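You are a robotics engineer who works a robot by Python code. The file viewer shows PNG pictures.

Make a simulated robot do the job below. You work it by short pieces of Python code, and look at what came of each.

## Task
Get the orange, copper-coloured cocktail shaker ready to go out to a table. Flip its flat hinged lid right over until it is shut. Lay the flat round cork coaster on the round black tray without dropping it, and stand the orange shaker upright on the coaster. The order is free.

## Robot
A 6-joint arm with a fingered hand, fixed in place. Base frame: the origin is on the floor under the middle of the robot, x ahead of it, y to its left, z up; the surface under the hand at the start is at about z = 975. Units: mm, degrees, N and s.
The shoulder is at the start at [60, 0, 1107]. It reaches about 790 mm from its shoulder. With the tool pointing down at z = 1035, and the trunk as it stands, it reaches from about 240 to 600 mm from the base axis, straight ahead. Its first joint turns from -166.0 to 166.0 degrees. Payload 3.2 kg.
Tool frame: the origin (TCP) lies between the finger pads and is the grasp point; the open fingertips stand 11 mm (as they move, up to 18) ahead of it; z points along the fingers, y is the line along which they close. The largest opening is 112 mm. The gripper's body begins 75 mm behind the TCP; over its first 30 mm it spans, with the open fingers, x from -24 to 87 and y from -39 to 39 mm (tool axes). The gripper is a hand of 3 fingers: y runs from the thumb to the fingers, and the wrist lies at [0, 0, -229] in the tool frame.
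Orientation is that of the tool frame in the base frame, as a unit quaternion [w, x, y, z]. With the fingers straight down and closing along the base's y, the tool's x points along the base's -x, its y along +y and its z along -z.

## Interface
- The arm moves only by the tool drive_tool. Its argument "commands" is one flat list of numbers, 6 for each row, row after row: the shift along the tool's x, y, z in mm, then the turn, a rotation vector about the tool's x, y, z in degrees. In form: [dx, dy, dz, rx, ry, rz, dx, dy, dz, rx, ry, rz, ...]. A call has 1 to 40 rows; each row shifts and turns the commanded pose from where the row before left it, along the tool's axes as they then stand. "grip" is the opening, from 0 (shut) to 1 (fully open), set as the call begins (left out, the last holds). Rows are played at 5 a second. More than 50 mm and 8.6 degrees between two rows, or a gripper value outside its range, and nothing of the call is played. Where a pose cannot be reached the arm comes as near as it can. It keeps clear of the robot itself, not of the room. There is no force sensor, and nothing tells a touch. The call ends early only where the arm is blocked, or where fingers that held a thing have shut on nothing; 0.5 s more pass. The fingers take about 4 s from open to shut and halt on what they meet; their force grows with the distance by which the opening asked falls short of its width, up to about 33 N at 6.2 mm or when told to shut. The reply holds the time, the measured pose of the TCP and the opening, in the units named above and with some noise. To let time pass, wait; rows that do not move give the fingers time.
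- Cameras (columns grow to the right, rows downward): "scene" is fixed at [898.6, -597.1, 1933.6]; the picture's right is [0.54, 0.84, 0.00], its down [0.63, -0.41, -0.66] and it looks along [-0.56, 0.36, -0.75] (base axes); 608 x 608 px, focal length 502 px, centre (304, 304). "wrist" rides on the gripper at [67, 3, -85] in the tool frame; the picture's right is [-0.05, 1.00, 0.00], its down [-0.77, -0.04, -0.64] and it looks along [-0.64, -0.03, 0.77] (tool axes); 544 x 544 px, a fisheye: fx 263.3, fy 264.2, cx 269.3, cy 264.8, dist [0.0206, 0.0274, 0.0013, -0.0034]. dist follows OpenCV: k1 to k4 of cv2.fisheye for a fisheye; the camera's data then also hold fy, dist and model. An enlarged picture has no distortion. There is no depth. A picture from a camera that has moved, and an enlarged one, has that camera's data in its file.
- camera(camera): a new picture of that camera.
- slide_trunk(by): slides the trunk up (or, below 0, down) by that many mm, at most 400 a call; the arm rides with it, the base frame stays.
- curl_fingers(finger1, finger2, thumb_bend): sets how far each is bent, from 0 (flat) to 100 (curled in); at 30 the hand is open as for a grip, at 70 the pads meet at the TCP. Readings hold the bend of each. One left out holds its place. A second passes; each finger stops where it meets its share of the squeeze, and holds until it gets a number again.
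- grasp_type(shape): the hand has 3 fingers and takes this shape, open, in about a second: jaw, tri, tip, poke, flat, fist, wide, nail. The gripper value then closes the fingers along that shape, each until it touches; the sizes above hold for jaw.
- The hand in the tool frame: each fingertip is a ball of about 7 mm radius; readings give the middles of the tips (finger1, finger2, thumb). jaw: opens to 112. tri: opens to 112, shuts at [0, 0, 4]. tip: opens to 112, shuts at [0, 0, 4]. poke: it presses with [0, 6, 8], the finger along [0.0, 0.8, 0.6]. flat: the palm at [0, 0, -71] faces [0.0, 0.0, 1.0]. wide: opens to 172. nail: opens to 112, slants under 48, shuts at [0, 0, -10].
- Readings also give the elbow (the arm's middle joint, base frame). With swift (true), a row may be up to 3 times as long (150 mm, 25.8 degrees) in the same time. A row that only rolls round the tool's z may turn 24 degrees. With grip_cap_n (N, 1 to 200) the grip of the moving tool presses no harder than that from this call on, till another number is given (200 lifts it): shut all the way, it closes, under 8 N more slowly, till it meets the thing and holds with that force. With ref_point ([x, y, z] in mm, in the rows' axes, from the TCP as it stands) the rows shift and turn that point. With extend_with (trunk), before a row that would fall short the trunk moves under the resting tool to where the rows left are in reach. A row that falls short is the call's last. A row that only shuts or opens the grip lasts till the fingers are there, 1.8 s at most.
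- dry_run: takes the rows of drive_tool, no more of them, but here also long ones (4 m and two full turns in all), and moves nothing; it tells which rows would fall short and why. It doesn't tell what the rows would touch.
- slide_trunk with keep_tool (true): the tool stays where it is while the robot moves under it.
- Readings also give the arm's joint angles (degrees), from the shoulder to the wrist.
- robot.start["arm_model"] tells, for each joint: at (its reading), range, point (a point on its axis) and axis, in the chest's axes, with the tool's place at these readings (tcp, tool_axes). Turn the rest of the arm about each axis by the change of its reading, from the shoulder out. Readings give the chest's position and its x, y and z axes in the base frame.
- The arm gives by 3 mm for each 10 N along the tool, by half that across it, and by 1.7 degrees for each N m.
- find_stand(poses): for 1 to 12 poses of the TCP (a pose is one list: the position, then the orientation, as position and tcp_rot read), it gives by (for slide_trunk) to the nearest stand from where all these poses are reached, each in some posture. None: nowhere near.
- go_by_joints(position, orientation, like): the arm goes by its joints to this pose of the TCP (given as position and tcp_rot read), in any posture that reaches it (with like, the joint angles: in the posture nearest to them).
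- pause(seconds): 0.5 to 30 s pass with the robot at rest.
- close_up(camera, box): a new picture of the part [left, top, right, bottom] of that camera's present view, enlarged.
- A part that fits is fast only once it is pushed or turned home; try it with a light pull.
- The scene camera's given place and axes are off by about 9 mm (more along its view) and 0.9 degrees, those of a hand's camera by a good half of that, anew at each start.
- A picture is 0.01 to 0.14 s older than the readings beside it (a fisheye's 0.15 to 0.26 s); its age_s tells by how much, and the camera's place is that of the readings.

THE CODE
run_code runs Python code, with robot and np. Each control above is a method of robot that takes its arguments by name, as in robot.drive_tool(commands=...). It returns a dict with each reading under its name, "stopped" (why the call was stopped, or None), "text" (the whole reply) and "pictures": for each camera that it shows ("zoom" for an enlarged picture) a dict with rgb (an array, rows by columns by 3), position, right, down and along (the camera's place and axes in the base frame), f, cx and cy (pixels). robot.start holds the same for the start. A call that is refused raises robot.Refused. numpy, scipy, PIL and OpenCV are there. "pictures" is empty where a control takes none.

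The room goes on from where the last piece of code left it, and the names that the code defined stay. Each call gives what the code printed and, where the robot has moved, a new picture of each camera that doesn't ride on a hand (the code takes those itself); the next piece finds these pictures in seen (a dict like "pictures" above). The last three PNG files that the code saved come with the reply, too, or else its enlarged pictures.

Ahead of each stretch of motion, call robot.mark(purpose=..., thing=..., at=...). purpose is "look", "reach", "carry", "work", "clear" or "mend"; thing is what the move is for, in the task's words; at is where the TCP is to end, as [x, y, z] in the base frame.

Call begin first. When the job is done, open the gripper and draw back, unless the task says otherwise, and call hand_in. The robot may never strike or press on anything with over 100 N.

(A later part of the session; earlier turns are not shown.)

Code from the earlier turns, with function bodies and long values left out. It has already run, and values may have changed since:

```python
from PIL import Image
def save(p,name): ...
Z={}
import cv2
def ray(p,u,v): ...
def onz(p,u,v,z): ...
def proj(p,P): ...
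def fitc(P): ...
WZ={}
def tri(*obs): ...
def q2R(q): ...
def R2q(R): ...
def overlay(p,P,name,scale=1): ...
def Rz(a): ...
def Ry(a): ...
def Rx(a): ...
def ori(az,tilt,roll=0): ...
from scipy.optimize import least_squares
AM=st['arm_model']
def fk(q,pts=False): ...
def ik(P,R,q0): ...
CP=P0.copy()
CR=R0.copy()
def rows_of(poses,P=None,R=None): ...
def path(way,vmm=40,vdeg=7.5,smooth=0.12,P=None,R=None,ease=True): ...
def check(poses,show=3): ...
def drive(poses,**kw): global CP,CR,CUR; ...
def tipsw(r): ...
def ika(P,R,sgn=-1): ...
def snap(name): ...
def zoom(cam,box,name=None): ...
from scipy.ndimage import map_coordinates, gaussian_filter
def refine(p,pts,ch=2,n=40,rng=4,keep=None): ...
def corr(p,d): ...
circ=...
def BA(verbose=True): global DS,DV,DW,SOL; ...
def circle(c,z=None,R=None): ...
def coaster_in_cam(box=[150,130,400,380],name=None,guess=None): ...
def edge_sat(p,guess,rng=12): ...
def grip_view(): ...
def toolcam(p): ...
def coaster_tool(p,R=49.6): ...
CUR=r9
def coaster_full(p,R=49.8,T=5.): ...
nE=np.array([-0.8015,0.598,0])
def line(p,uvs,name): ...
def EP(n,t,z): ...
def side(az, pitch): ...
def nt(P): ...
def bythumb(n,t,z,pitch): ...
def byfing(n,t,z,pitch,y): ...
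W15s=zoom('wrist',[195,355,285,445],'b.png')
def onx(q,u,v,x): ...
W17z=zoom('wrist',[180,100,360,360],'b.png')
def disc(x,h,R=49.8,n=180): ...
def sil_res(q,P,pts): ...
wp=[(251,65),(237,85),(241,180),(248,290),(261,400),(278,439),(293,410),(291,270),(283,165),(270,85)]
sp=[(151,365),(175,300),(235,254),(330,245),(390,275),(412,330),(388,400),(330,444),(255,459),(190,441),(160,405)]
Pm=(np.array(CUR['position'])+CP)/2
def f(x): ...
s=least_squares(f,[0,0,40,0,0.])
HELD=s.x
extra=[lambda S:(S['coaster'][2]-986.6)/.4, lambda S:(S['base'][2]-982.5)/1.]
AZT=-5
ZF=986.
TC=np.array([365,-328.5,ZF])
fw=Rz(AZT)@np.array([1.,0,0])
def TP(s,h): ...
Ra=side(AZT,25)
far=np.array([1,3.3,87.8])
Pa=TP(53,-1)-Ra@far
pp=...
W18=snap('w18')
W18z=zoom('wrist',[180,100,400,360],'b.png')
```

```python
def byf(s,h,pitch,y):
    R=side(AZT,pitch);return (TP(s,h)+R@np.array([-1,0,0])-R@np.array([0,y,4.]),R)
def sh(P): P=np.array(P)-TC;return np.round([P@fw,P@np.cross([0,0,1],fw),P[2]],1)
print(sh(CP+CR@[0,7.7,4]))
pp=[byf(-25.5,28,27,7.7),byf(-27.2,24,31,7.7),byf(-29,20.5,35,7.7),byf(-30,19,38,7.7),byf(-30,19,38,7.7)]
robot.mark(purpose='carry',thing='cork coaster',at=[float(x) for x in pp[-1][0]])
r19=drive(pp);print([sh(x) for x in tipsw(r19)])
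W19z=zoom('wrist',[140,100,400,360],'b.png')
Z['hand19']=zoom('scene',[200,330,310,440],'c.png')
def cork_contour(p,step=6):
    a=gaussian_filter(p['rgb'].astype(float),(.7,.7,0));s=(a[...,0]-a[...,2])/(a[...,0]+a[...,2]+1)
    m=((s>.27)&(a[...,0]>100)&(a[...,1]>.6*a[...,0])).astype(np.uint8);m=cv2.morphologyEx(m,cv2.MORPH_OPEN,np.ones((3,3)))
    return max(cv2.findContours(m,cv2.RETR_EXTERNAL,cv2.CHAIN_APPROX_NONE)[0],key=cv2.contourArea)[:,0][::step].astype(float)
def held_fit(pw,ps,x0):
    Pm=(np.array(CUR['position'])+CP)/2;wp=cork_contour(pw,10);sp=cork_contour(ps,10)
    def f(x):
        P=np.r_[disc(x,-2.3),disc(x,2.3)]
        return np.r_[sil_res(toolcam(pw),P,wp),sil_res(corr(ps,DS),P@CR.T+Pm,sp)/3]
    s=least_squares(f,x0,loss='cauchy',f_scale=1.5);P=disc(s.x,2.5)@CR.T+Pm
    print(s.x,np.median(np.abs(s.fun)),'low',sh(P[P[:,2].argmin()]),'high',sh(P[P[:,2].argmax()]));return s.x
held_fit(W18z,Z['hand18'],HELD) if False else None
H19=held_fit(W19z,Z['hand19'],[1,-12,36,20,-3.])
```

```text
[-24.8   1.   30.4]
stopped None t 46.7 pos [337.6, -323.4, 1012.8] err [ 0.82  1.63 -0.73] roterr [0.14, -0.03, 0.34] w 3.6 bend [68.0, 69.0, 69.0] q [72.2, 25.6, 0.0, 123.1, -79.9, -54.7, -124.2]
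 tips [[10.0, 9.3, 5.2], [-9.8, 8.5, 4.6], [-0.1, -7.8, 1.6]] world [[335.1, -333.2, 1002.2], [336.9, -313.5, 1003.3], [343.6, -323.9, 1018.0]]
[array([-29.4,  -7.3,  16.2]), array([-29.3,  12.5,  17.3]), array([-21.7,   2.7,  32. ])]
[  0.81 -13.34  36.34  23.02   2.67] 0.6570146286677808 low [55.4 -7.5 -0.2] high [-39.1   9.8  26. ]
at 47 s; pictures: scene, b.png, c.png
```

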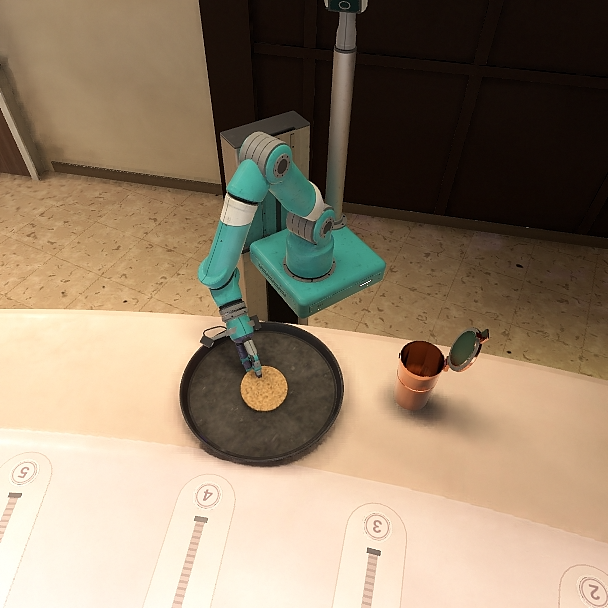

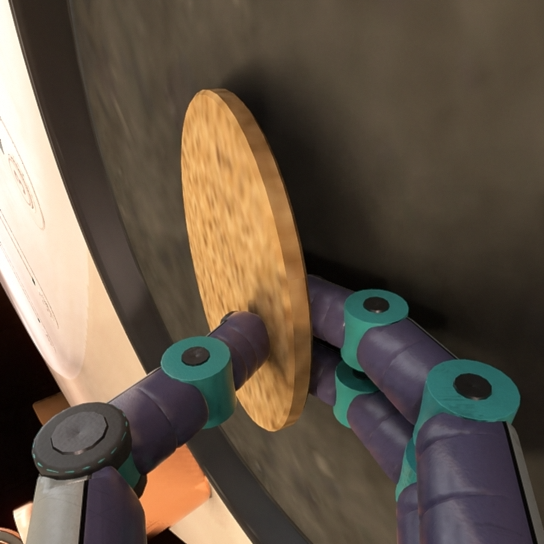

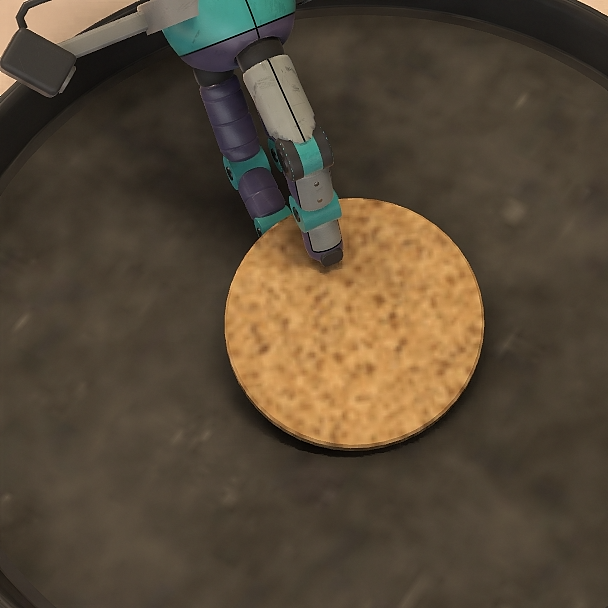

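```python
pp=[byf(-30.5,18,42,11),byf(-31,16.5,47,13.8),byf(-31.5,15,52,15.7),byf(-32.3,13.3,57,15.7),byf(-33,12,61,15.7),byf(-33.5,11,64,15.7),byf(-33.7,10.5,65,15.7)]
check(pp,3)
robot.mark(purpose='carry',thing='cork coaster',at=[float(x) for x in pp[-1][0]])
r20=drive(pp,grip=0.14);print([sh(x) for x in tipsw(r20)])
W20z=zoom('wrist',[110,100,400,390],'b.png')
Z['hand20']=zoom('scene',[200,330,310,440],'c.png')
H20=held_fit(W20z,Z['hand20'],[1,-22,30,52,0.])
```

```text
0 [ 339.07 -325.23 1014.85] [  70.54   23.96    0.    121.08  -87.62  -50.74 -117.47] 0.0
3 [ 343.86 -325.65 1011.21] [  63.09   22.67    0.    112.93 -118.4   -42.77  -86.49] 0.0
6 [ 344.01 -325.66 1006.76] [  59.38   23.84    0.    107.98 -134.61  -44.21  -68.08] 0.0
every row is in reach
fingertips at the last pose, as now bent (base frame): [[338.0, -334.0, 998.0], [341.0, -314.0, 999.0], [353.0, -325.0, 1008.0]]
stopped None t 48.4 pos [343.6, -324.6, 1006.8] err [-0.41  1.06  0.04] roterr [0.01, 0.05, -0.03] w 15.6 bend [64.0, 64.0, 65.0] q [59.3, 23.9, 0.0, 108.2, -134.3, -43.9, -68.5]
 tips [[9.7, 16.4, 5.3], [-9.8, 15.3, 5.0], [-0.5, -15.7, 3.4]] world [[330.2, -333.2, 995.1], [332.7, -313.8, 995.8], [359.2, -325.5, 1010.4]]
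[array([-34.3,  -7.7,   9.1]), array([-33.4,  11.8,   9.8]), array([-6. ,  2.5, 24.4])]
[  0.17 -24.85  23.17  53.51  -0.71] 0.9660309514327338 low [59.1  4.8 -2.1] high [-38.3  -2.2  17.8]
at 48 s; pictures: scene, b.png, c.png
```

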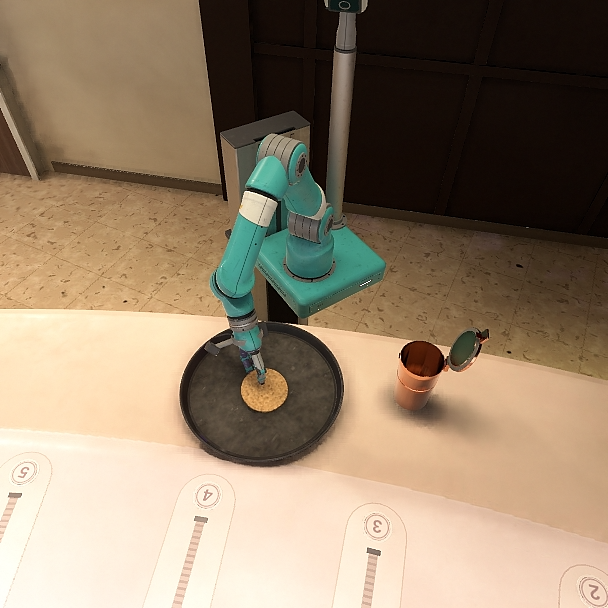

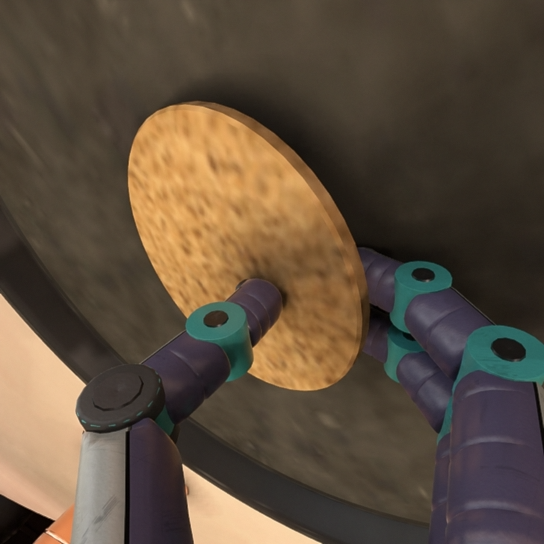

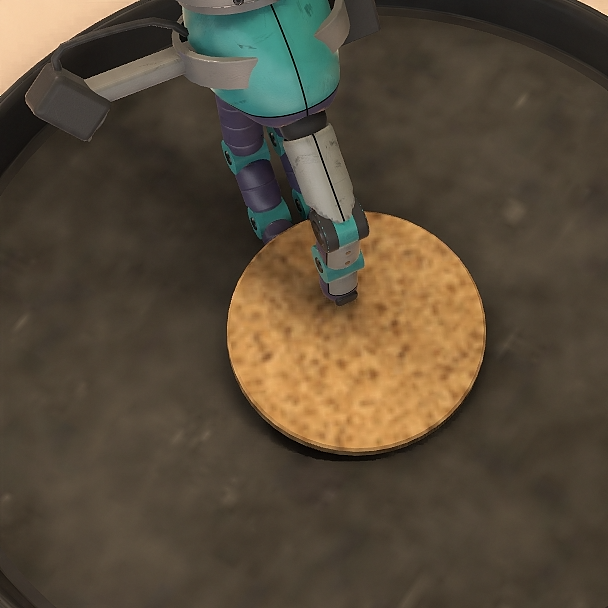

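```python
pp=[byf(s,h,65,min(33,15.7+14*(0.2*(i+1)+.1))) for i,(s,h) in enumerate([(-35,10.3),(-36.3,10),(-37.6,9.8),(-39,9.6),(-40.5,9.4),(-42,9.2),(-44,9),(-46,9),(-48,9),(-51,9.5),(-54,11)])]
robot.mark(purpose='clear',thing='cork coaster',at=[float(x) for x in pp[-1][0]])
r21=drive(pp,grip=0.45);print([sh(x) for x in tipsw(r21)])
W21z=zoom('wrist',[80,100,400,400],'b.png')
Z['hand21']=zoom('scene',[200,330,310,440],'c.png')
H21=held_fit(W21z,Z['hand21'],[1,-18,35,65,0.])
print(sh(CP+CR@H21[:3]),CP+CR@H21[:3])
```

```text
stopped None t 51.1 pos [340.1, -324.4, 1015.7] err [0.7  0.86 1.13] roterr [0.01, 0.05, -0.03] w 51.0 bend [52.0, 52.0, 52.0] q [59.9, 22.7, 0.0, 108.0, -134.8, -45.6, -67.3]
 tips [[9.9, 32.0, 4.7], [-9.9, 31.9, 3.8], [0.0, -33.3, 4.0]] world [[312.3, -331.9, 997.9], [313.8, -312.2, 998.8], [371.8, -327.2, 1026.2]]
[array([-52.2,  -8. ,  11.9]), array([-52.5,  11.8,  12.8]), array([ 6.7,  1.9, 40.2])]
[ -0.7  -24.89  40.42  63.78  -1.24] 1.3111127728654577 low [48.7 37.9 -1. ] high [-20.5 -33.7   2. ]
[13.9  1.7  2.5] [ 378.95 -328.01  988.46]
at 51 s; pictures: scene, b.png, c.png
```

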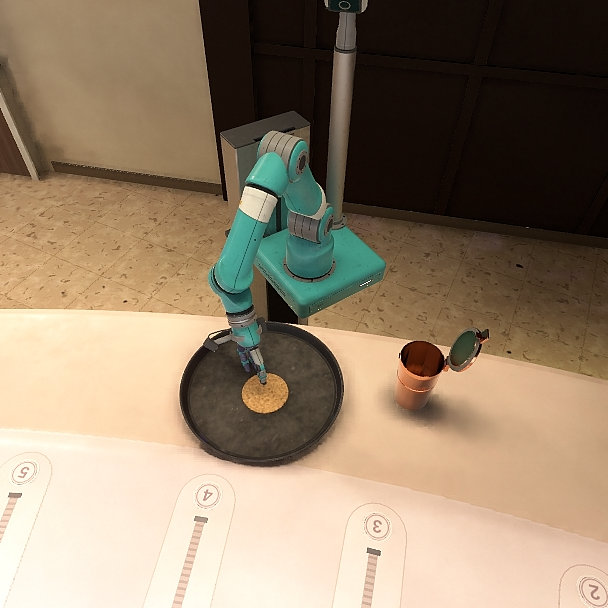

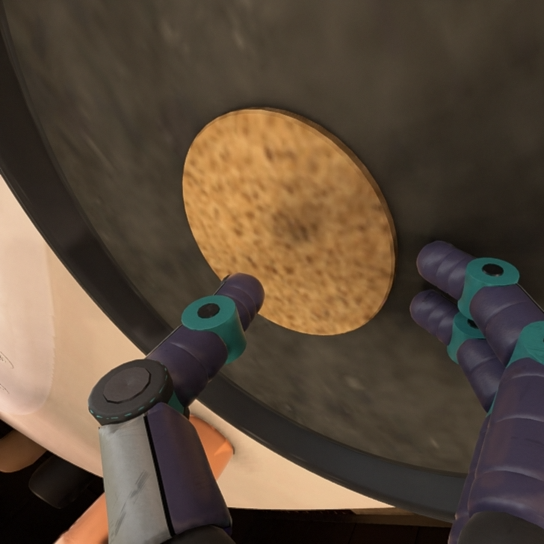

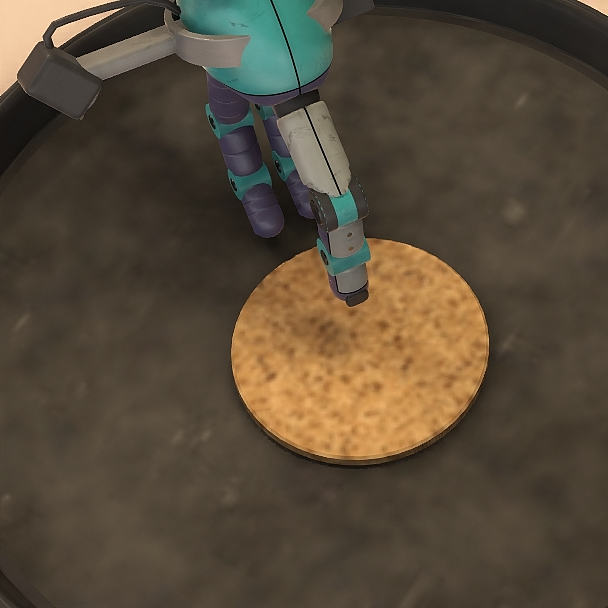

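```python
sz=corr(Z['shaker'],DS);sl_=corr(Z['lid'],DS);wz=corr(WZ['shaker'],DW+DV['w0']);wl=corr(WZ['lid'],DW+DV['w0']);w15=corr(W15s,DW)
print('catch',tri((sz,73,230),(wz,118,193),(w15,218,155)))
print('hinge near end',tri((sl_,110,446),(wl,117,96)))
print('hinge far end',tri((sl_,112,366),(wl,170,68)))
print('tab far',tri((sl_,455,120),(wl,367,466),(w15,82,256)))
print('tab near',tri((sl_,460,204),(wl,295,492),(w15,85,217)))
print('hook far',tri((sl_,359,146),(wl,333,412)),'near',tri((sl_,359,192),(wl,267,436)))
SH=np.array([551.7,-68.4])
gs=[(118,380),(135,300),(180,205),(240,135),(310,108),(365,125),(388,235),(355,340),(300,420),(240,470),(180,487),(130,455)]
gw=[(75,235),(95,140),(190,77),(270,95),(345,165),(379,265),(360,355),(240,421),(170,402),(105,335)]
g15=[(102,245),(115,185),(150,147),(180,140),(190,270),(145,297),(115,283)]
def lidframe(x):
    e=Rz(x[0])@np.array([1.,0,0]);b=Rz(x[0])@np.array([0,1.,0]);H=np.r_[SH,x[2]]+e*x[1];t=np.radians(x[3])
    r=-e*np.cos(t)+np.array([0,0,np.sin(t)]);n=e*np.sin(t)+np.array([0,0,np.cos(t)]);return H,r,b,n
def f(x):
    H,r,b,n=lidframe(x);t=np.linspace(0,2*np.pi,180)
    P=H+r*x[1]+n*(1120.5-x[2])+x[4]*(np.outer(np.cos(t),r)+np.outer(np.sin(t),b))
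    return np.r_[sil_res(sl_,P,gs)/5,sil_res(wl,P,gw)/3.5,sil_res(w15,P,g15)/2,(x[2]-1123)/2]
s=least_squares(f,[44,50,1123,112,45.]);LID=s.x;print(LID,s.fun,lidframe(LID))
```

```text
catch (array([ 518.45, -100.48, 1120.01]), [2.1, 2.6, 2.9])
hinge near end (array([ 593.8 ,  -42.6 , 1125.88]), [0.7, 0.7])
hinge far end (array([ 578.81,  -28.57, 1127.3 ]), [0.0, 0.0])
tab far (array([ 609.77,    3.74, 1229.49]), [2.5, 3.4, 4.1])
tab near (array([ 625.59,  -12.  , 1229.62]), [2.5, 3.9, 4.5])
hook far (array([ 600.14,   -4.39, 1215.18]), [2.1, 2.1]) near (array([ 610.26,  -18.22, 1217.85]), [0.1, 0.1])
[  44.35   49.96 1125.61  113.4    44.97] [-0.22 -0.32 -0.02  0.11 -1.6  -0.53  1.48  1.96  1.55  1.03  0.47  0.09
 -0.72  0.9   1.74  0.82  0.16 -0.17 -1.33 -3.27 -1.89 -1.41  3.79  3.65
  2.12 -0.25 -5.59 -0.51  3.06  1.3 ] (array([ 587.42,  -33.48, 1125.61]), array([0.28, 0.28, 0.92]), array([-0.7 ,  0.72,  0.  ]), array([ 0.66,  0.64, -0.4 ]))
at 51 s; pictures: none, as the robot has not moved
```

```python
THB=np.array([0,-63.3,3.7])
def lidpose(theta,r=85,off=12.3,b=5,R=None):
    x=LID.copy();x[3]=theta;H,rr,bb,n=lidframe(x);R=RL if R is None else R
    return (H+rr*r+n*off+bb*b-R@THB,R)
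RL=ori(-55,68,180)
q=np.array([-20,30,0,90,110,-80,0.])
for th_,off,b in [(113,26,75),(113,24,5),(90,12,5),(45,12,5),(0,12,5)]:
    P,R=lidpose(th_,off=off,b=b);q,e=ik(P,R,q);print(th_,P,q,round(e,1),robot.find_stand(poses=[[float(x) for x in P]+R2q(R)])['text'])
for P,R in [([500,5,1100],ori(-55,70,180)),([551,-68,1075],ori(-55,70,180)),([551,-68,1075],ori(-45,75,180)),([470,-200,1130],ori(-65,75,180)),([380,-327,1085],ori(-85,75,180)),([380,-327,1085],ori(-75,75,180)),([372,-240,1110],ori(-85,75,180))]:
    q,e=ik(np.array(P),R,q);print(P,q,round(e,1),robot.find_stand(poses=[[float(x) for x in P]+R2q(R)])['text'])
print(CUR['joint angles'])
```

```text
113 [ 522.04   26.6  1195.08] [-30.56  22.71   0.    93.53 135.42 -91.55  50.43] 0.0 by: 0.0
113 [ 569.66  -24.74 1195.86] [-21.07  26.55   0.    87.16 129.21 -81.98  41.57] 0.0 by: 0.0
90 [ 538.69  -55.01 1212.  ] [-18.46  18.2    0.    96.6  126.78 -78.74  40.87] 0.0 by: 0.0
45 [ 493.2   -99.48 1195.59] [-13.48   9.28   0.   113.1  118.66 -71.54  45.65] 0.0 by: 0.0
0 [ 469.32 -122.82 1139.  ] [-10.11  10.51   0.   125.96 106.71 -67.25  60.45] 0.0 by: 0.0
[500, 5, 1100] [-29.84  27.6    0.   111.22 124.5  -85.2   71.03] 0.0 by: 0.0
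[551, -68, 1075] [-16.44  33.48   0.   107.28 109.75 -74.23  68.42] 0.0 by: 0.0
[551, -68, 1075] [-14.83  31.34   0.   117.81  91.49 -72.87  80.08] 0.0 by: 0.0
[470, -200, 1130] [ -0.1   19.12   0.   122.97 100.28 -74.23  72.  ] 0.0 by: 0.0
[380, -327, 1085] [ 19.54  26.4    0.   124.48  97.3  -76.82  82.41] 0.0 by: 0.0
[380, -327, 1085] [ 23.35  22.46   0.   132.46  80.04 -71.48  87.4 ] 0.0 by: 0.0
[372, -240, 1110] [  3.83  18.97   0.   129.72 115.62 -86.34  82.59] 0.0 by: 0.0
[59.9, 22.7, 0.0, 108.0, -134.8, -45.6, -67.3]
at 51 s; pictures: scene
```

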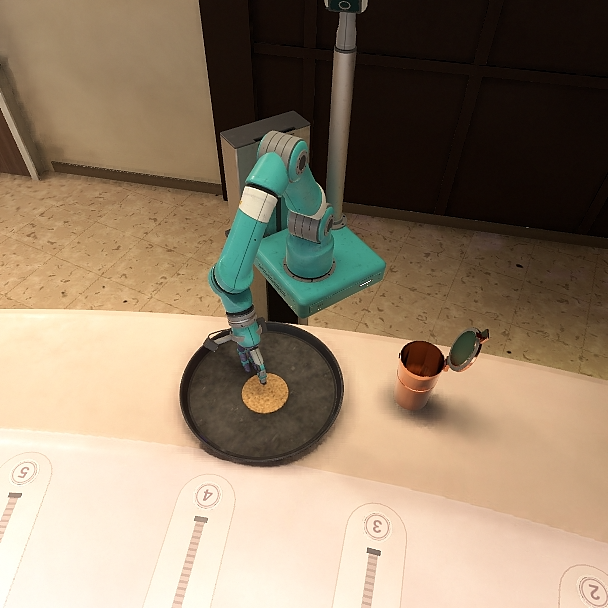

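```python
q=np.array([-30,22,0,93,10,90,-76.])
for th_,off,b in [(113,26,75),(113,24,5),(90,12,5),(45,12,5),(0,12,5)]:
    P,R=lidpose(th_,off=off,b=b);q,e=ik(P,R,q);print(th_,P,q,round(e,1))
for P,R in [([500,5,1100],ori(-55,70,180)),([551,-68,1075],ori(-55,70,180)),([470,-200,1130],ori(-65,75,180)),([380,-327,1085],ori(-85,75,180)),([372,-240,1110],ori(-85,75,180))]:
    q,e=ik(np.array(P),R,q);print(P,q,round(e,1))
HAND=np.array([[x,y,z] for x in(-20,20) for y,z in((-71,8),(69,8),(-56,-40),(56,-40),(-39,-80),(39,-80),(0,-72))]+[[87,0,-75],[87,0,-110],[-58,0,-100],[-58,0,-150],[0,0,-180]],float)
H,rr,bb,nn=lidframe(LID);t=np.linspace(0,2*np.pi,24)
OBST=np.r_[H+rr*50+46*(np.outer(np.cos(t),rr)+np.outer(np.sin(t),bb)),[H+rr*113],np.concatenate([circle(np.r_[SH,z,45]) for z in (1000,1040,1080,1121)])]
def clear(P,R):
    X=HAND@R.T+P;return np.linalg.norm(X[:,None]-OBST[None],axis=2).min(),X[:,2].min()
Pl=np.array([325,-300,1130.]);Rl=side(-12,55)@Rz(20)
ql,e=ik(Pl,Rl,CUR['joint angles']);print(ql,e,Rl[:,0])
for Pi in ([390,-30,1215],[430,10,1215]):
    qi,e=ik(np.array(Pi),RL,[-30,0,0,120,10,90,-76.]);print(qi,e)
    for s in np.linspace(0,1,11):
        P,R=fk(ql+(qi-ql)*s);print(' ',P.round(),np.round(clear(P,R)),R[:,2],R[:,0])
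```

```text
113 [ 522.04   26.6  1195.08] [ -30.56   22.71    0.     93.53 -224.58  268.45 -309.57] 0.0
113 [ 569.66  -24.74 1195.86] [ -21.07   26.55    0.     87.16 -230.79  278.02 -318.43] 0.0
90 [ 538.69  -55.01 1212.  ] [ -18.46   18.2     0.     96.6  -233.22  281.26 -319.13] 0.0
45 [ 493.2   -99.48 1195.59] [ -13.48    9.28    0.    113.1  -241.34  288.46 -314.35] 0.0
0 [ 469.32 -122.82 1139.  ] [ -10.11   10.51    0.    125.96 -253.29  292.75 -299.55] 0.0
[500, 5, 1100] [ -29.84   27.6     0.    111.22 -235.5   274.8  -288.97] 0.0
[551, -68, 1075] [ -16.44   33.48    0.    107.28 -250.25  285.77 -291.58] 0.0
[470, -200, 1130] [  -0.1    19.12    0.    122.97 -259.72  285.77 -288.  ] 0.0
[380, -327, 1085] [  19.54   26.4     0.    124.48 -262.7   283.18 -277.59] 0.0
[372, -240, 1110] [   3.83   18.97    0.    129.72 -244.38  273.66 -277.41] 0.0
[  63.39    3.91    0.    111.5  -127.85  -55.51  -38.27] 1.2730787907026404e-09 [-0.47 -0.86 -0.2 ]
[ -34.73   -4.52    0.    124.92 -222.55  265.64 -303.18] 2.732941947968873e-13
  [ 325. -300. 1130.] [ 258. 1082.] [ 0.56 -0.12 -0.82] [-0.47 -0.86 -0.2 ]
  [ 374. -346. 1165.] [ 255. 1107.] [ 0.6  -0.46 -0.66] [-0.33 -0.89  0.32]
  [ 415. -365. 1236.] [ 245. 1181.] [ 0.62 -0.7  -0.34] [-0.23 -0.59  0.77]
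  [ 438. -344. 1325.] [ 243. 1261.] [ 0.6  -0.8   0.05] [-0.21 -0.09  0.97]
  [ 430. -292. 1409.] [ 247. 1293.] [ 0.48 -0.76  0.43] [-0.23  0.36  0.9 ]
  [ 388. -229. 1463.] [ 258. 1319.] [ 0.25 -0.7   0.67] [-0.22  0.63  0.74]
  [ 331. -183. 1471.] [ 264. 1324.] [-0.01 -0.7   0.71] [-0.19  0.7   0.69]
  [ 288. -162. 1433.] [ 258. 1304.] [-0.17 -0.81  0.56] [-0.2   0.58  0.79]
  [ 287. -151. 1364.] [ 244. 1271.] [-0.12 -0.96  0.26] [-0.22  0.28  0.93]
  [ 331. -117. 1284.] [ 186. 1235.] [ 0.16 -0.98 -0.08] [-0.1  -0.1   0.99]
  [ 390.  -30. 1215.] [ 112. 1193.] [ 0.53 -0.76 -0.37] [ 0.21 -0.31  0.93]
[ -36.6     5.79    0.    113.03 -220.3   262.92 -302.97] 5.106641921966051e-13
  [ 325. -300. 1130.] [ 258. 1082.] [ 0.56 -0.12 -0.82] [-0.47 -0.86 -0.2 ]
  [ 379. -349. 1165.] [ 254. 1106.] [ 0.6  -0.45 -0.66] [-0.33 -0.89  0.31]
  [ 426. -369. 1235.] [ 242. 1180.] [ 0.63 -0.69 -0.35] [-0.23 -0.59  0.77]
  [ 456. -349. 1324.] [ 236. 1260.] [ 0.61 -0.79  0.05] [-0.21 -0.1   0.97]
  [ 454. -296. 1407.] [ 235. 1291.] [ 0.49 -0.76  0.42] [-0.23  0.35  0.91]
  [ 420. -232. 1461.] [ 241. 1318.] [ 0.27 -0.7   0.66] [-0.23  0.62  0.75]
  [ 368. -180. 1469.] [ 242. 1323.] [ 0.   -0.71  0.71] [-0.2   0.69  0.69]
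  [ 329. -152. 1432.] [ 231. 1303.] [-0.16 -0.82  0.55] [-0.2   0.57  0.79]
  [ 330. -132. 1363.] [ 217. 1270.] [-0.11 -0.96  0.26] [-0.22  0.28  0.94]
  [ 373.  -87. 1284.] [ 162. 1234.] [ 0.16 -0.98 -0.08] [-0.1  -0.1   0.99]
  [ 430.   10. 1215.] [  93. 1193.] [ 0.53 -0.76 -0.37] [ 0.21 -0.31  0.93]
at 51 s; pictures: none, as the robot has not moved
```

```python
a4=np.array(AM['axis'][4])
for q5 in range(-160,161,40):
    q=np.array(AM['at']);q[5]=q5;print(q5,round(np.degrees(np.arccos(np.clip(fk(q)[1][:,2]@a4,-1,1))),1),end='; ')
def allik(P,R,q3):
    out=[]
    for q4 in (-135,-45,45,135):
        for q5 in (-80,80):
            for q6 in (-120,0,120):
                q,e=ik(np.array(P,float),R,list(q3)+[q4,q5,q6]);q=(q+180)%360-180
                if e<.5 and q[3]>14 and abs(q[0])<100 and not any(np.abs(q-o).max()<1 for o in out): out.append(q)
    return out
print()
print(allik(*lidpose(113,off=26,b=75),[-30,22,0,93]))
print(allik(*lidpose(0),[-10,10,0,125]))
print(allik([551,-68,1075],ori(-55,70,180),[-16,33,0,107]))
print(allik([380,-327,1085],ori(-85,75,180),[20,26,0,124]))
print(allik(Pl,Rl,[63,4,0,111]))
```

```text
-160 117.0; -120 97.2; -80 67.6; -40 34.4; 0 0.0; 40 34.5; 80 67.6; 120 97.2; 160 117.0; 
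[array([-30.56,  22.74,   0.  ,  93.47, -98.98,  91.56, 176.  ]), array([-30.56,  22.71,   0.  ,  93.53, 135.42, -91.55,  50.43])]
[array([ -10.14,   10.49,    0.  ,  125.9 , -110.03,   67.26, -156.44]), array([-10.11,  10.47,   0.  , 125.94, 106.75, -67.25,  60.37])]
[array([ -16.46,   33.5 ,    0.  ,  107.24, -111.7 ,   74.24, -153.06]), array([-16.44,  33.48,   0.  , 107.28, 109.75, -74.23,  68.42])]
[array([  19.51,   26.43,    0.  ,  124.45, -125.94,   76.82, -140.86]), array([ 19.54,  26.4 ,   0.  , 124.48,  97.3 , -76.82,  82.41])]
[array([  63.39,    3.91,    0.  ,  111.5 , -127.85,  -55.51,  -38.27]), array([ 63.43,   3.93,   0.  , 111.48,  22.65,  55.53, 112.21])]
at 51 s; pictures: none, as the robot has not moved
```

```python
RL0=RL@Rz(28)
q=np.array([-30,22,0,93,-99,90,-156.])
for th_,off,b,ro in [(113,26,75,28),(113,24,5,28),(90,12,5,24),(45,12,5,16),(0,12,5,8)]:
    P,R=lidpose(th_,off=off,b=b,R=RL@Rz(ro));q,e=ik(P,R,q);print(th_,P,q,round(e,1))
Pl=np.array([310,-285,1140.]);Rl=side(-20,52)@Rz(10)
ql,e=ik(Pl,Rl,CUR['joint angles']);print(ql,e,Rl[:,0])
for Pi in ([420,0,1225],[460,35,1225]):
    qi,e=ik(np.array(Pi),RL0,[-30,0,0,120,-99,90,-156.]);print(qi,e)
    for s in np.linspace(0,1,11):
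        P,R=fk(ql+(qi-ql)*s);print(' ',P.round(),np.round(clear(P,R)),R[:,2],R[:,0])
```

```text
113 [ 521.72   39.97 1167.53] [ -32.23   25.9     0.     94.78  -99.31   91.57 -151.17] 0.0
113 [ 569.34  -11.37 1168.31] [ -22.8    29.23    0.     88.98  -98.96   82.37 -152.47] 0.0
90 [ 537.64  -43.97 1188.12] [ -20.11   20.27    0.     98.96  -99.26   79.2  -154.86] 0.0
45 [ 491.46  -92.72 1179.41] [ -14.75   10.72    0.    115.07 -102.44   72.21 -154.17] 0.0
0 [ 467.94 -119.76 1130.83] [ -10.78   11.5     0.    126.85 -110.99   67.87 -146.34] 0.0
[  63.59   -3.85    0.    119.66 -127.74  -48.76  -45.63] 4.341580916591838e-13 [-0.47 -0.88 -0.11]
[ -36.2     2.57    0.    114.63  -99.4    97.38 -155.79] 2.3899508276823224e-13
  [ 310. -285. 1140.] [ 255. 1090.] [ 0.58 -0.21 -0.79] [-0.47 -0.88 -0.11]
  [ 370. -284. 1163.] [ 223. 1106.] [ 0.66 -0.3  -0.69] [-0.39 -0.92  0.02]
  [ 422. -272. 1186.] [ 196. 1123.] [ 0.73 -0.37 -0.58] [-0.35 -0.92  0.16]
  [ 463. -251. 1209.] [ 162. 1142.] [ 0.77 -0.43 -0.47] [-0.34 -0.9   0.28]
  [ 492. -223. 1228.] [ 135. 1160.] [ 0.78 -0.49 -0.39] [-0.34 -0.86  0.39]
  [ 510. -191. 1243.] [ 112. 1174.] [ 0.78 -0.54 -0.32] [-0.36 -0.8   0.48]
  [ 515. -154. 1250.] [  93. 1183.] [ 0.75 -0.59 -0.28] [-0.37 -0.74  0.56]
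  [ 508. -116. 1252.] [  83. 1187.] [ 0.72 -0.64 -0.27] [-0.37 -0.68  0.63]
  [ 490.  -77. 1247.] [  84. 1186.] [ 0.67 -0.69 -0.29] [-0.35 -0.63  0.7 ]
  [ 461.  -38. 1238.] [  89. 1181.] [ 0.6  -0.73 -0.32] [-0.29 -0.58  0.76]
  [ 420.    0. 1225.] [ 104. 1176.] [ 0.53 -0.76 -0.37] [-0.19 -0.54  0.82]
[ -36.96   12.29    0.    102.13  -99.68   99.55 -159.13] 6.4848575835903e-11
  [ 310. -285. 1140.] [ 255. 1090.] [ 0.58 -0.21 -0.79] [-0.47 -0.88 -0.11]
  [ 374. -289. 1164.] [ 226. 1108.] [ 0.67 -0.3  -0.68] [-0.39 -0.92  0.03]
  [ 431. -281. 1190.] [ 198. 1127.] [ 0.73 -0.38 -0.57] [-0.35 -0.92  0.17]
  [ 478. -261. 1215.] [ 165. 1148.] [ 0.77 -0.44 -0.46] [-0.34 -0.89  0.3 ]
  [ 514. -233. 1236.] [ 138. 1167.] [ 0.79 -0.5  -0.36] [-0.35 -0.85  0.41]
  [ 537. -197. 1251.] [ 114. 1183.] [ 0.78 -0.55 -0.29] [-0.37 -0.79  0.5 ]
  [ 548. -156. 1259.] [  93. 1192.] [ 0.76 -0.6  -0.25] [-0.39 -0.72  0.57]
  [ 545. -111. 1260.] [  78. 1195.] [ 0.72 -0.65 -0.25] [-0.38 -0.66  0.64]
  [ 530.  -64. 1253.] [  68. 1192.] [ 0.67 -0.7  -0.27] [-0.36 -0.61  0.71]
  [ 502.  -14. 1241.] [  64. 1185.] [ 0.61 -0.73 -0.31] [-0.29 -0.57  0.77]
  [ 460.   35. 1225.] [  86. 1176.] [ 0.53 -0.76 -0.37] [-0.19 -0.54  0.82]
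at 51 s; pictures: none, as the robot has not moved
```

```python
robot.mark(purpose='clear',thing='cork coaster',at=[float(x) for x in Pl])
pp=[(CP+[-2,1,14],CR)];pp+=path([(Pl,Rl)],P=pp[0][0],R=CR,vmm=32,ease=False)
r22=drive(pp,grip=1.0,grip_cap_n=25)
Pi=np.array([420,10,1215.]);qi,e=ik(Pi,RL0,[-30,0,0,120,-99,90,-156.])
if not r22['stopped']:
    robot.mark(purpose='reach',thing='hinged lid of the shaker',at=[float(x) for x in Pi])
    r23=robot.go_by_joints(position=[float(x) for x in Pi],orientation=R2q(RL0),like=[float(x) for x in qi]);CUR=r23;CP,CR=Pi.copy(),RL0.copy();print(r23['text'])
    W23=snap('w23');overlay(corr(W23,DW),OBST,'a.png',2)
```

```text
stopped None t 52.7 pos [309.6, -282.4, 1140.1] err [-0.4  2.6  0.1] roterr [-0.02, -0.21, 0.16] w 112.0 bend [30.0, 30.0, 30.0] q [63.5, -4.0, 0.0, 120.0, -127.6, -48.8, -45.5]
 tips [[9.8, 63.0, 5.1], [-9.9, 61.9, 3.7], [-0.1, -63.6, 3.0]] world [[265.9, -264.9, 1096.8], [275.0, -247.8, 1100.8], [353.9, -310.4, 1176.3]]
t: 56.0
position: [420.2, 10.6, 1215.0]
tcp_rot: [0.131, 0.619, -0.55, 0.545]
width: 112.0
shape: jaw
bend: [30.0, 30.0, 30.0]
fingertips: [[9.8, 63.0, 5.1], [-9.9, 61.9, 3.7], [-0.1, -63.6, 3.0]]
joint angles: [-37.8, 4.5, 0.0, 115.1, -99.6, 98.3, -153.4]
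elbow: [104.2, 35.0, 1399.4]
trunk travel left (down, up): [-590.0, 0.0]
chest position: [0.3, -0.4, 1105.9]
chest axes: [[1.0, 0.0, 0.0001], [0.0, 1.0, -0.0001], [-0.0001, 0.0001, 1.0]]
at 56 s; pictures: scene, a.png
```

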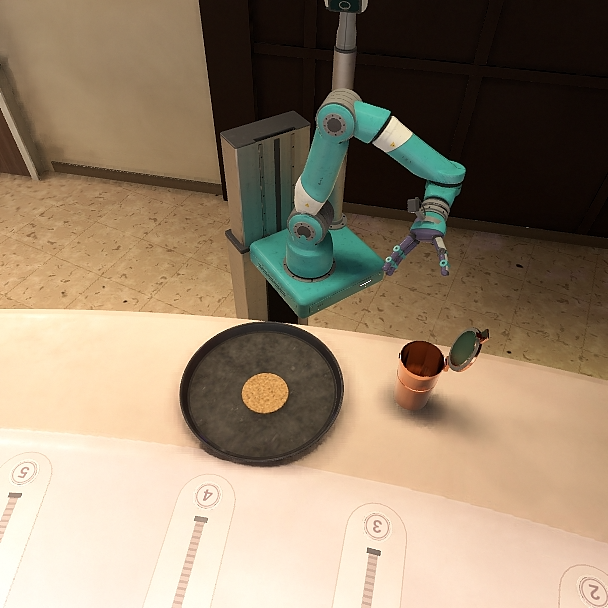

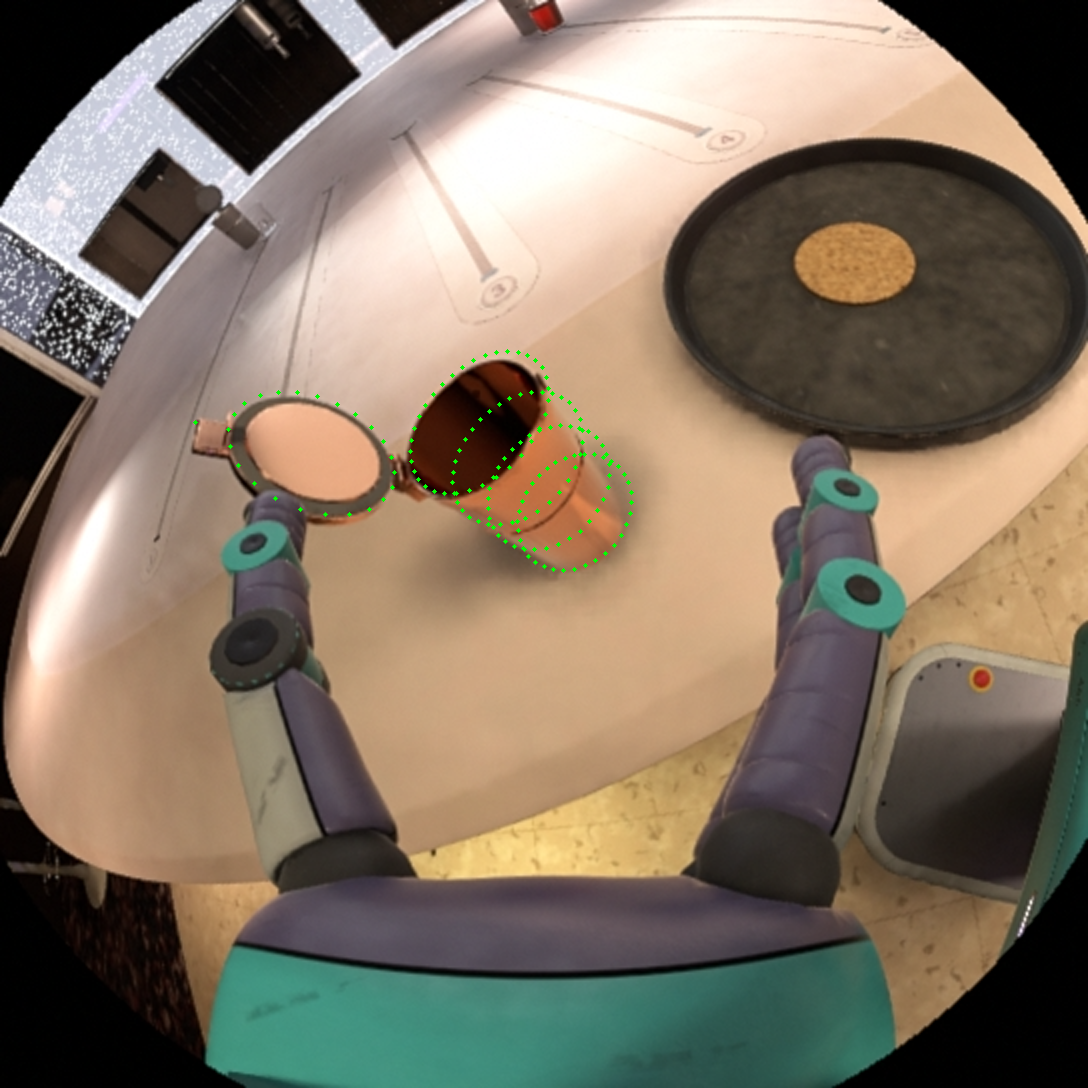

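```python
W23z=zoom('wrist',[85,120,325,320],'a.png')
W23c=zoom('wrist',[385,95,470,170],'b.png')
Z['co']=zoom('scene',[215,345,315,445],'c.png')
CAPS=[((0,-63.3,3.7),(0,-58,-14),7.5),((0,-58,-14),(0,-46,-39),9),((0,-46,-39),(0,-24,-72),11)]+[((x,a,b),(x,c,d),r) for x in(-10,10) for a,b,c,d,r in((62.5,4,56,-15,7.5),(56,-15,46,-41,9),(46,-41,26,-72,10))]+[((0,-20,-92),(0,20,-92),24),((40,0,-95),(72,0,-90),17)]
def capd(P,R,X):
    Xt=(X-P)@R;o=[]
    for a,b,r in CAPS:
        a=np.array(a,float);d=np.array(b)-a;t=np.clip((Xt-a)@d/(d@d),0,1);o.append(np.linalg.norm(Xt-a-t[:,None]*d,axis=1).min()-r)
    return np.array(o)
def lidpts(theta):
    x=LID.copy();x[3]=theta;H,r,b,n=lidframe(x);t=np.linspace(0,2*np.pi,90)
    P=[H+r*50+n*h+R*(np.outer(np.cos(t),r)+np.outer(np.sin(t),b)) for h in(-5,5) for R in np.arange(0,46.1,2.3)]
    P+=[[H+r*a+b*c+n*h for a in range(95,115,3) for c in range(-11,12,2) for h in (0,5)]]
    return np.concatenate(P)
for th_,off,b,ro in [(113,26,75,28),(113,24,40,28),(113,22,5,28),(113,12.3,5,28),(90,12.3,5,26),(45,12.3,5,20),(10,12.3,5,16),(0,12.3,5,15)]:
    P,R=lidpose(th_,off=off,b=b,R=RL@Rz(ro));print(th_,b,capd(P,R,lidpts(th_)).round())
```

```text
113 75 [ 35.  48.  70.  87.  92. 104.  86.  91. 102. 111. 125.]
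113 40 [13. 19. 37. 62. 64. 72. 65. 66. 73. 77. 94.]
113 5 [ 6.  3.  8. 43. 42. 43. 51. 49. 49. 44. 66.]
113 5 [-3. -6.  7. 51. 49. 50. 60. 57. 57. 45. 72.]
90 5 [-2. -4.  9. 72. 66. 62. 80. 73. 68. 49. 78.]
45 5 [-0.  0. 14. 90. 83. 78. 89. 85. 82. 55. 86.]
10 5 [-0.  3. 16. 84. 81. 82. 83. 81. 81. 57. 92.]
0 5 [-0.  4. 17. 84. 82. 82. 85. 83. 83. 57. 93.]
at 56 s; pictures: a.png, b.png, c.png
```

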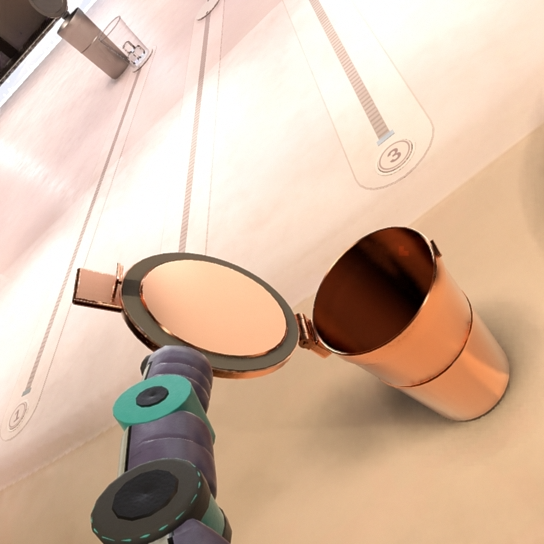

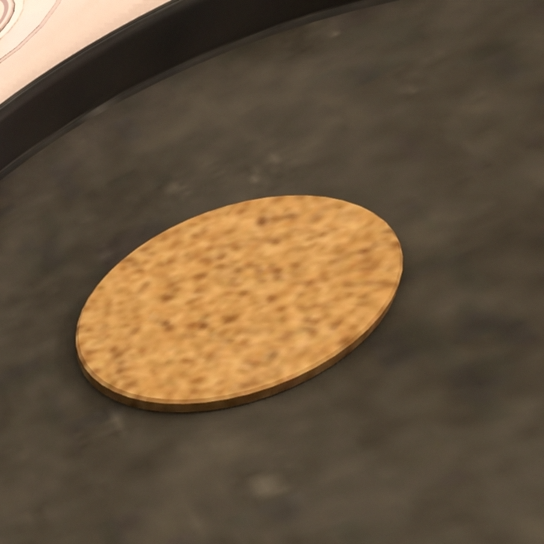

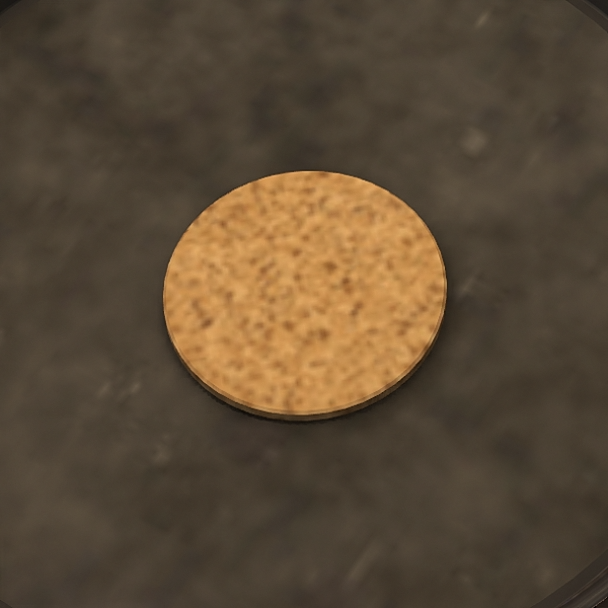

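```python
circ['rim'][1].append(('w23',W23z,[(312,320),(322,280),(350,245),(392,226),(425,236),(437,265),(425,305),(395,338),(352,355),(322,344)],2))
circ['base'][1].append(('w23',W23z,[(510,368),(505,392),(488,411),(465,421),(447,419)],2))
circ['co2']=([379,-327,991,49.6],[('s',Z['co'],[(163,297),(195,217),(250,181),(312,170),(400,198),(446,285),(415,366),(360,404),(298,414),(205,381)],1.5),('w23',W23c,[(77,338),(110,272),(190,217),(300,195),(375,215),(402,262),(370,322),(290,378),(185,402),(105,383)],2)])
extra.append(lambda S:(S['co2'][2]-990.8)/.7)
BA();print(DV)
SH=SOL['rim'][:2].copy()
sl_=corr(Z['lid'],DS);wl=corr(WZ['lid'],DW+DV['w0']);w15=corr(W15s,DW);w23=corr(W23z,DW+DV['w23'])
g23=[(121,292),(135,264),(178,253),(240,266),(285,298),(299,335),(280,362),(240,371),(140,335)]
def f(x):
    H,r,b,n=lidframe(x);t=np.linspace(0,2*np.pi,180)
    P=H+r*x[1]+n*(SOL['rim'][2]-x[2])+x[4]*(np.outer(np.cos(t),r)+np.outer(np.sin(t),b))
    return np.r_[sil_res(sl_,P,gs)/5,sil_res(wl,P,gw)/5,sil_res(w15,P,g15)/8,sil_res(w23,P,g23)/1.5,(x[2]-1123)/2]
s=least_squares(f,LID);LID=s.x;print(LID,np.abs(s.fun).max(),lidframe(LID)[0])
print('tab',tri((sl_,455,120),(wl,367,466),(w23,73,301)),tri((sl_,460,204),(wl,295,492),(w23,79,268)))
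RL=ori(-58,70,180)
way=[lidpose(114,off=28,b=75,R=RL@Rz(28)),lidpose(114,off=27,b=10,R=RL@Rz(28))]
pp=path(way,vmm=28,smooth=.12);check(pp)
print([round(capd(p,r,lidpts(LID[3])).min()) for p,r in pp])
```

```text
rms 0.6575023211787344 DS [ 0.9  -0.68 11.02  0.11  1.28 -0.26] DW [-0.38 -0.95 -2.99 -0.07 -0.25 -0.25] [0.69 0.67 0.61 0.12 0.11 0.11]
coaster [ 184.39 -627.13  986.76   49.58] [0.55 0.42 0.38 0.15]
tray [ 364.66 -327.5  1004.06  174.79] [0.66 0.54 0.8  0.36]
rim [ 551.31  -66.39 1119.93   43.81] [1.   0.66 0.75 0.24]
base [551.42 -66.39 982.24  36.94] [1.03 0.7  0.89 0.56]
co2 [ 378.39 -328.86  990.02   49.94] [0.7  0.55 0.7  0.17]
sp1 [ 355.11 -242.97  985.35] [1.43 1.28 2.35]
sp2 [ 294.86 -433.14  986.16] [1.32 1.18 2.1 ]
{'w0': array([ 0.19, -0.03, -0.79, -0.01, -0.04,  0.02]), 'w1': array([ 0.06,  0.5 ,  0.5 , -0.05,  0.  ,  0.  ]), 'w2': array([-1.16,  0.03,  0.04, -0.  , -0.05, -0.  ]), 'w23': array([ 0.45, -0.52,  0.06,  0.07,  0.1 , -0.03])}
[  44.88   49.34 1124.46  115.8    44.82] 3.119024369483613 [ 586.28  -31.57 1124.46]
tab (array([ 610.94,    8.81, 1225.02]), [0.5, 1.3, 1.4]) (array([ 626.61,   -7.26, 1225.01]), [0.2, 0.7, 0.6])
0 [ 427.73   12.74 1211.12] [ -37.3     6.27    0.    113.46  -99.5    97.77 -153.14] 0.0
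3 [ 487.32   33.89 1181.16] [ -34.56   20.85    0.    100.87 -100.78   96.62 -150.87] 0.0
6 [ 547.64   18.82 1164.3 ] [ -28.36   30.83    0.     88.9  -101.56   92.2  -152.17] 0.0
8 [ 566.57   -0.73 1164.47] [ -24.89   32.34    0.     86.21 -101.4    88.82 -152.8 ] 0.0
every row is in reach
fingertips at the last pose, as now bent (base frame): [[514.0, -31.0, 1143.0], [518.0, -20.0, 1127.0], [621.0, 18.0, 1192.0]]
[98, 82, 62, 45, 35, 24, 13, 10, 8]
at 56 s; pictures: scene
```

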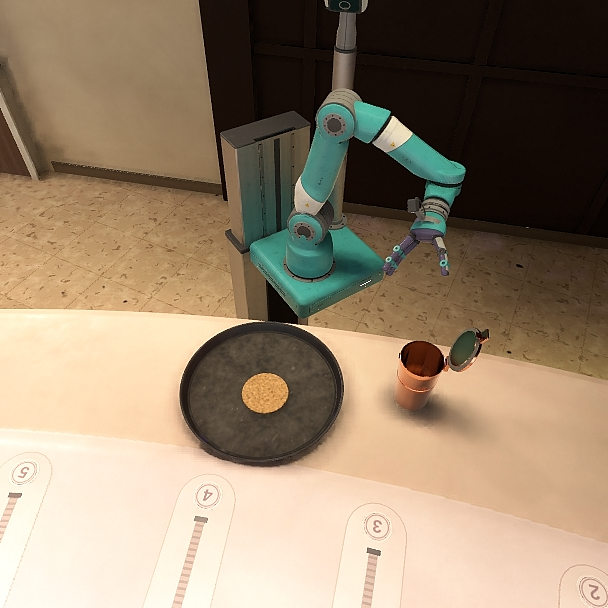

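```python
def body(c=None):
    c=SH if c is None else c
    return np.concatenate([circle(np.r_[c,z,37+7*(z-982)/138]) for z in np.arange(982,1121,6)])
way=[lidpose(115,off=29,b=75,R=RL@Rz(20)),lidpose(115,off=27,b=8,R=RL@Rz(17))]
pp=path(way,vmm=28,smooth=.12)
ths=[115,112,107,101,95,89,83,77]
sw1=[lidpose(t,off=o,b=6,R=RL@Rz(17)) for t,o in zip(ths,[20,16,15,14,14,13,13,13])]
sw2=[lidpose(t,off=13,b=4,r=82,R=RL@Rz(5+12*min(1,t/45))) for t in (70,60,50,40,30,20,10,0)]
check(pp+sw1+sw2,2)
print([round(capd(p,r,lidpts(LID[3])).min()) for p,r in pp]);print([round(capd(p,r,body()).min()) for p,r in pp+sw1+sw2])
```

```text
0 [ 427.93   12.6  1211.49] [ -37.25    6.26    0.    113.37  -99.49   97.77 -153.87] 0.0
2 [ 466.42   25.21 1194.44] [ -35.23   15.4     0.    105.56 -100.27   96.73 -155.37] 0.0
4 [ 511.32   38.12 1175.21] [ -33.19   25.84    0.     94.6  -101.32   96.69 -159.45] 0.0
6 [ 548.66   13.   1172.44] [ -27.6    29.89    0.     88.62 -101.45   91.81 -163.2 ] 0.0
8 [ 566.89   -7.05 1173.96] [ -24.11   31.23    0.     85.96 -101.19   88.41 -165.2 ] 0.0
10 [ 558.58  -18.14 1181.15] [ -23.18   28.46    0.     89.03 -101.2    87.29 -164.67] 0.0
12 [ 546.74  -29.94 1189.1 ] [ -22.3    25.05    0.     92.86 -101.25   86.2  -164.02] 0.0
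14 [ 533.67  -42.96 1193.55] [ -21.25   21.65    0.     97.27 -101.45   84.76 -162.66] 0.0
16 [ 520.94  -55.64 1194.08] [ -20.14   18.69    0.    101.74 -101.83   83.14 -160.72] 0.0
18 [ 505.85  -73.49 1185.85] [ -18.24   15.83    0.    108.   -102.98   80.34 -156.44] 0.0
20 [ 488.24  -91.56 1172.33] [ -16.2    13.32    0.    115.04 -104.97   77.47 -152.14] 0.0
22 [ 475.29 -106.73 1155.31] [ -14.17   12.45    0.    120.74 -107.66   75.04 -151.45] 0.0
24 [ 469.03 -115.47 1133.54] [ -12.86   13.91    0.    124.62 -110.85   73.73 -150.37] 0.0
every row is in reach
fingertips at the last pose, as now bent (base frame): [[418.0, -155.0, 1136.0], [416.0, -147.0, 1117.0], [526.0, -86.0, 1137.0]]
[98, 81, 60, 44, 34, 24, 14, 10, 8]
[133, 124, 107, 89, 74, 55, 33, 22, 20, 22, 27, 31, 36, 40, 45, 49, 53, 55, 62, 69, 66, 55, 42, 27, 13]
at 56 s; pictures: scene
```

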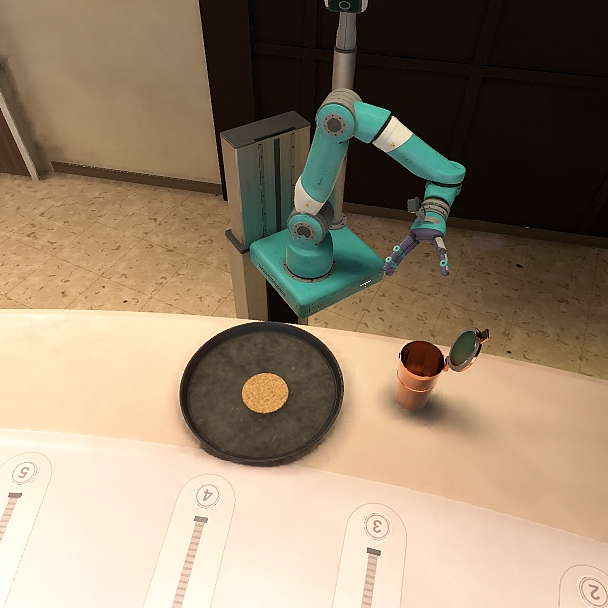

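```python
robot.mark(purpose='reach',thing='hinged lid of the shaker',at=[float(x) for x in pp[-1][0]])
r24=drive(pp)
zoom('wrist',[60,130,440,450],'a.png')
if not r24['stopped']:
    robot.mark(purpose='work',thing='hinged lid of the shaker',at=[float(x) for x in sw1[3][0]])
    r25=drive(sw1[:4])
zoom('wrist',[60,130,440,450],'b.png')
Z['s25']=zoom('scene',[385,310,505,430],'c.png')
```

```text
stopped None t 58.2 pos [567.1, -8.1, 1173.9] err [ 0.21 -1.05 -0.06] roterr [-0.21, 0.15, -0.06] w 112.0 bend [30.0, 30.0, 30.0] q [-24.0, 31.3, 0.0, 86.0, -101.2, 88.5, -165.2]
 tips [[9.8, 63.0, 5.1], [-9.9, 61.9, 3.7], [-0.1, -63.6, 3.0]] world [[514.3, -42.8, 1163.8], [516.1, -32.8, 1146.9], [623.7, 16.2, 1190.1]]
stopped None t 59.4 pos [546.2, -30.2, 1189.0] err [-0.54 -0.26 -0.1 ] roterr [-0.12, 0.03, -0.06] w 110.9 bend [30.0, 30.0, 31.0] q [-22.3, 25.2, 0.0, 92.9, -101.4, 86.2, -163.9]
 tips [[9.8, 63.0, 5.1], [-9.9, 61.9, 3.7], [-0.1, -63.6, 3.0]] world [[493.5, -65.0, 1178.9], [495.2, -54.9, 1161.9], [602.7, -5.8, 1205.3]]
at 59 s; pictures: scene, a.png, b.png, c.png
```

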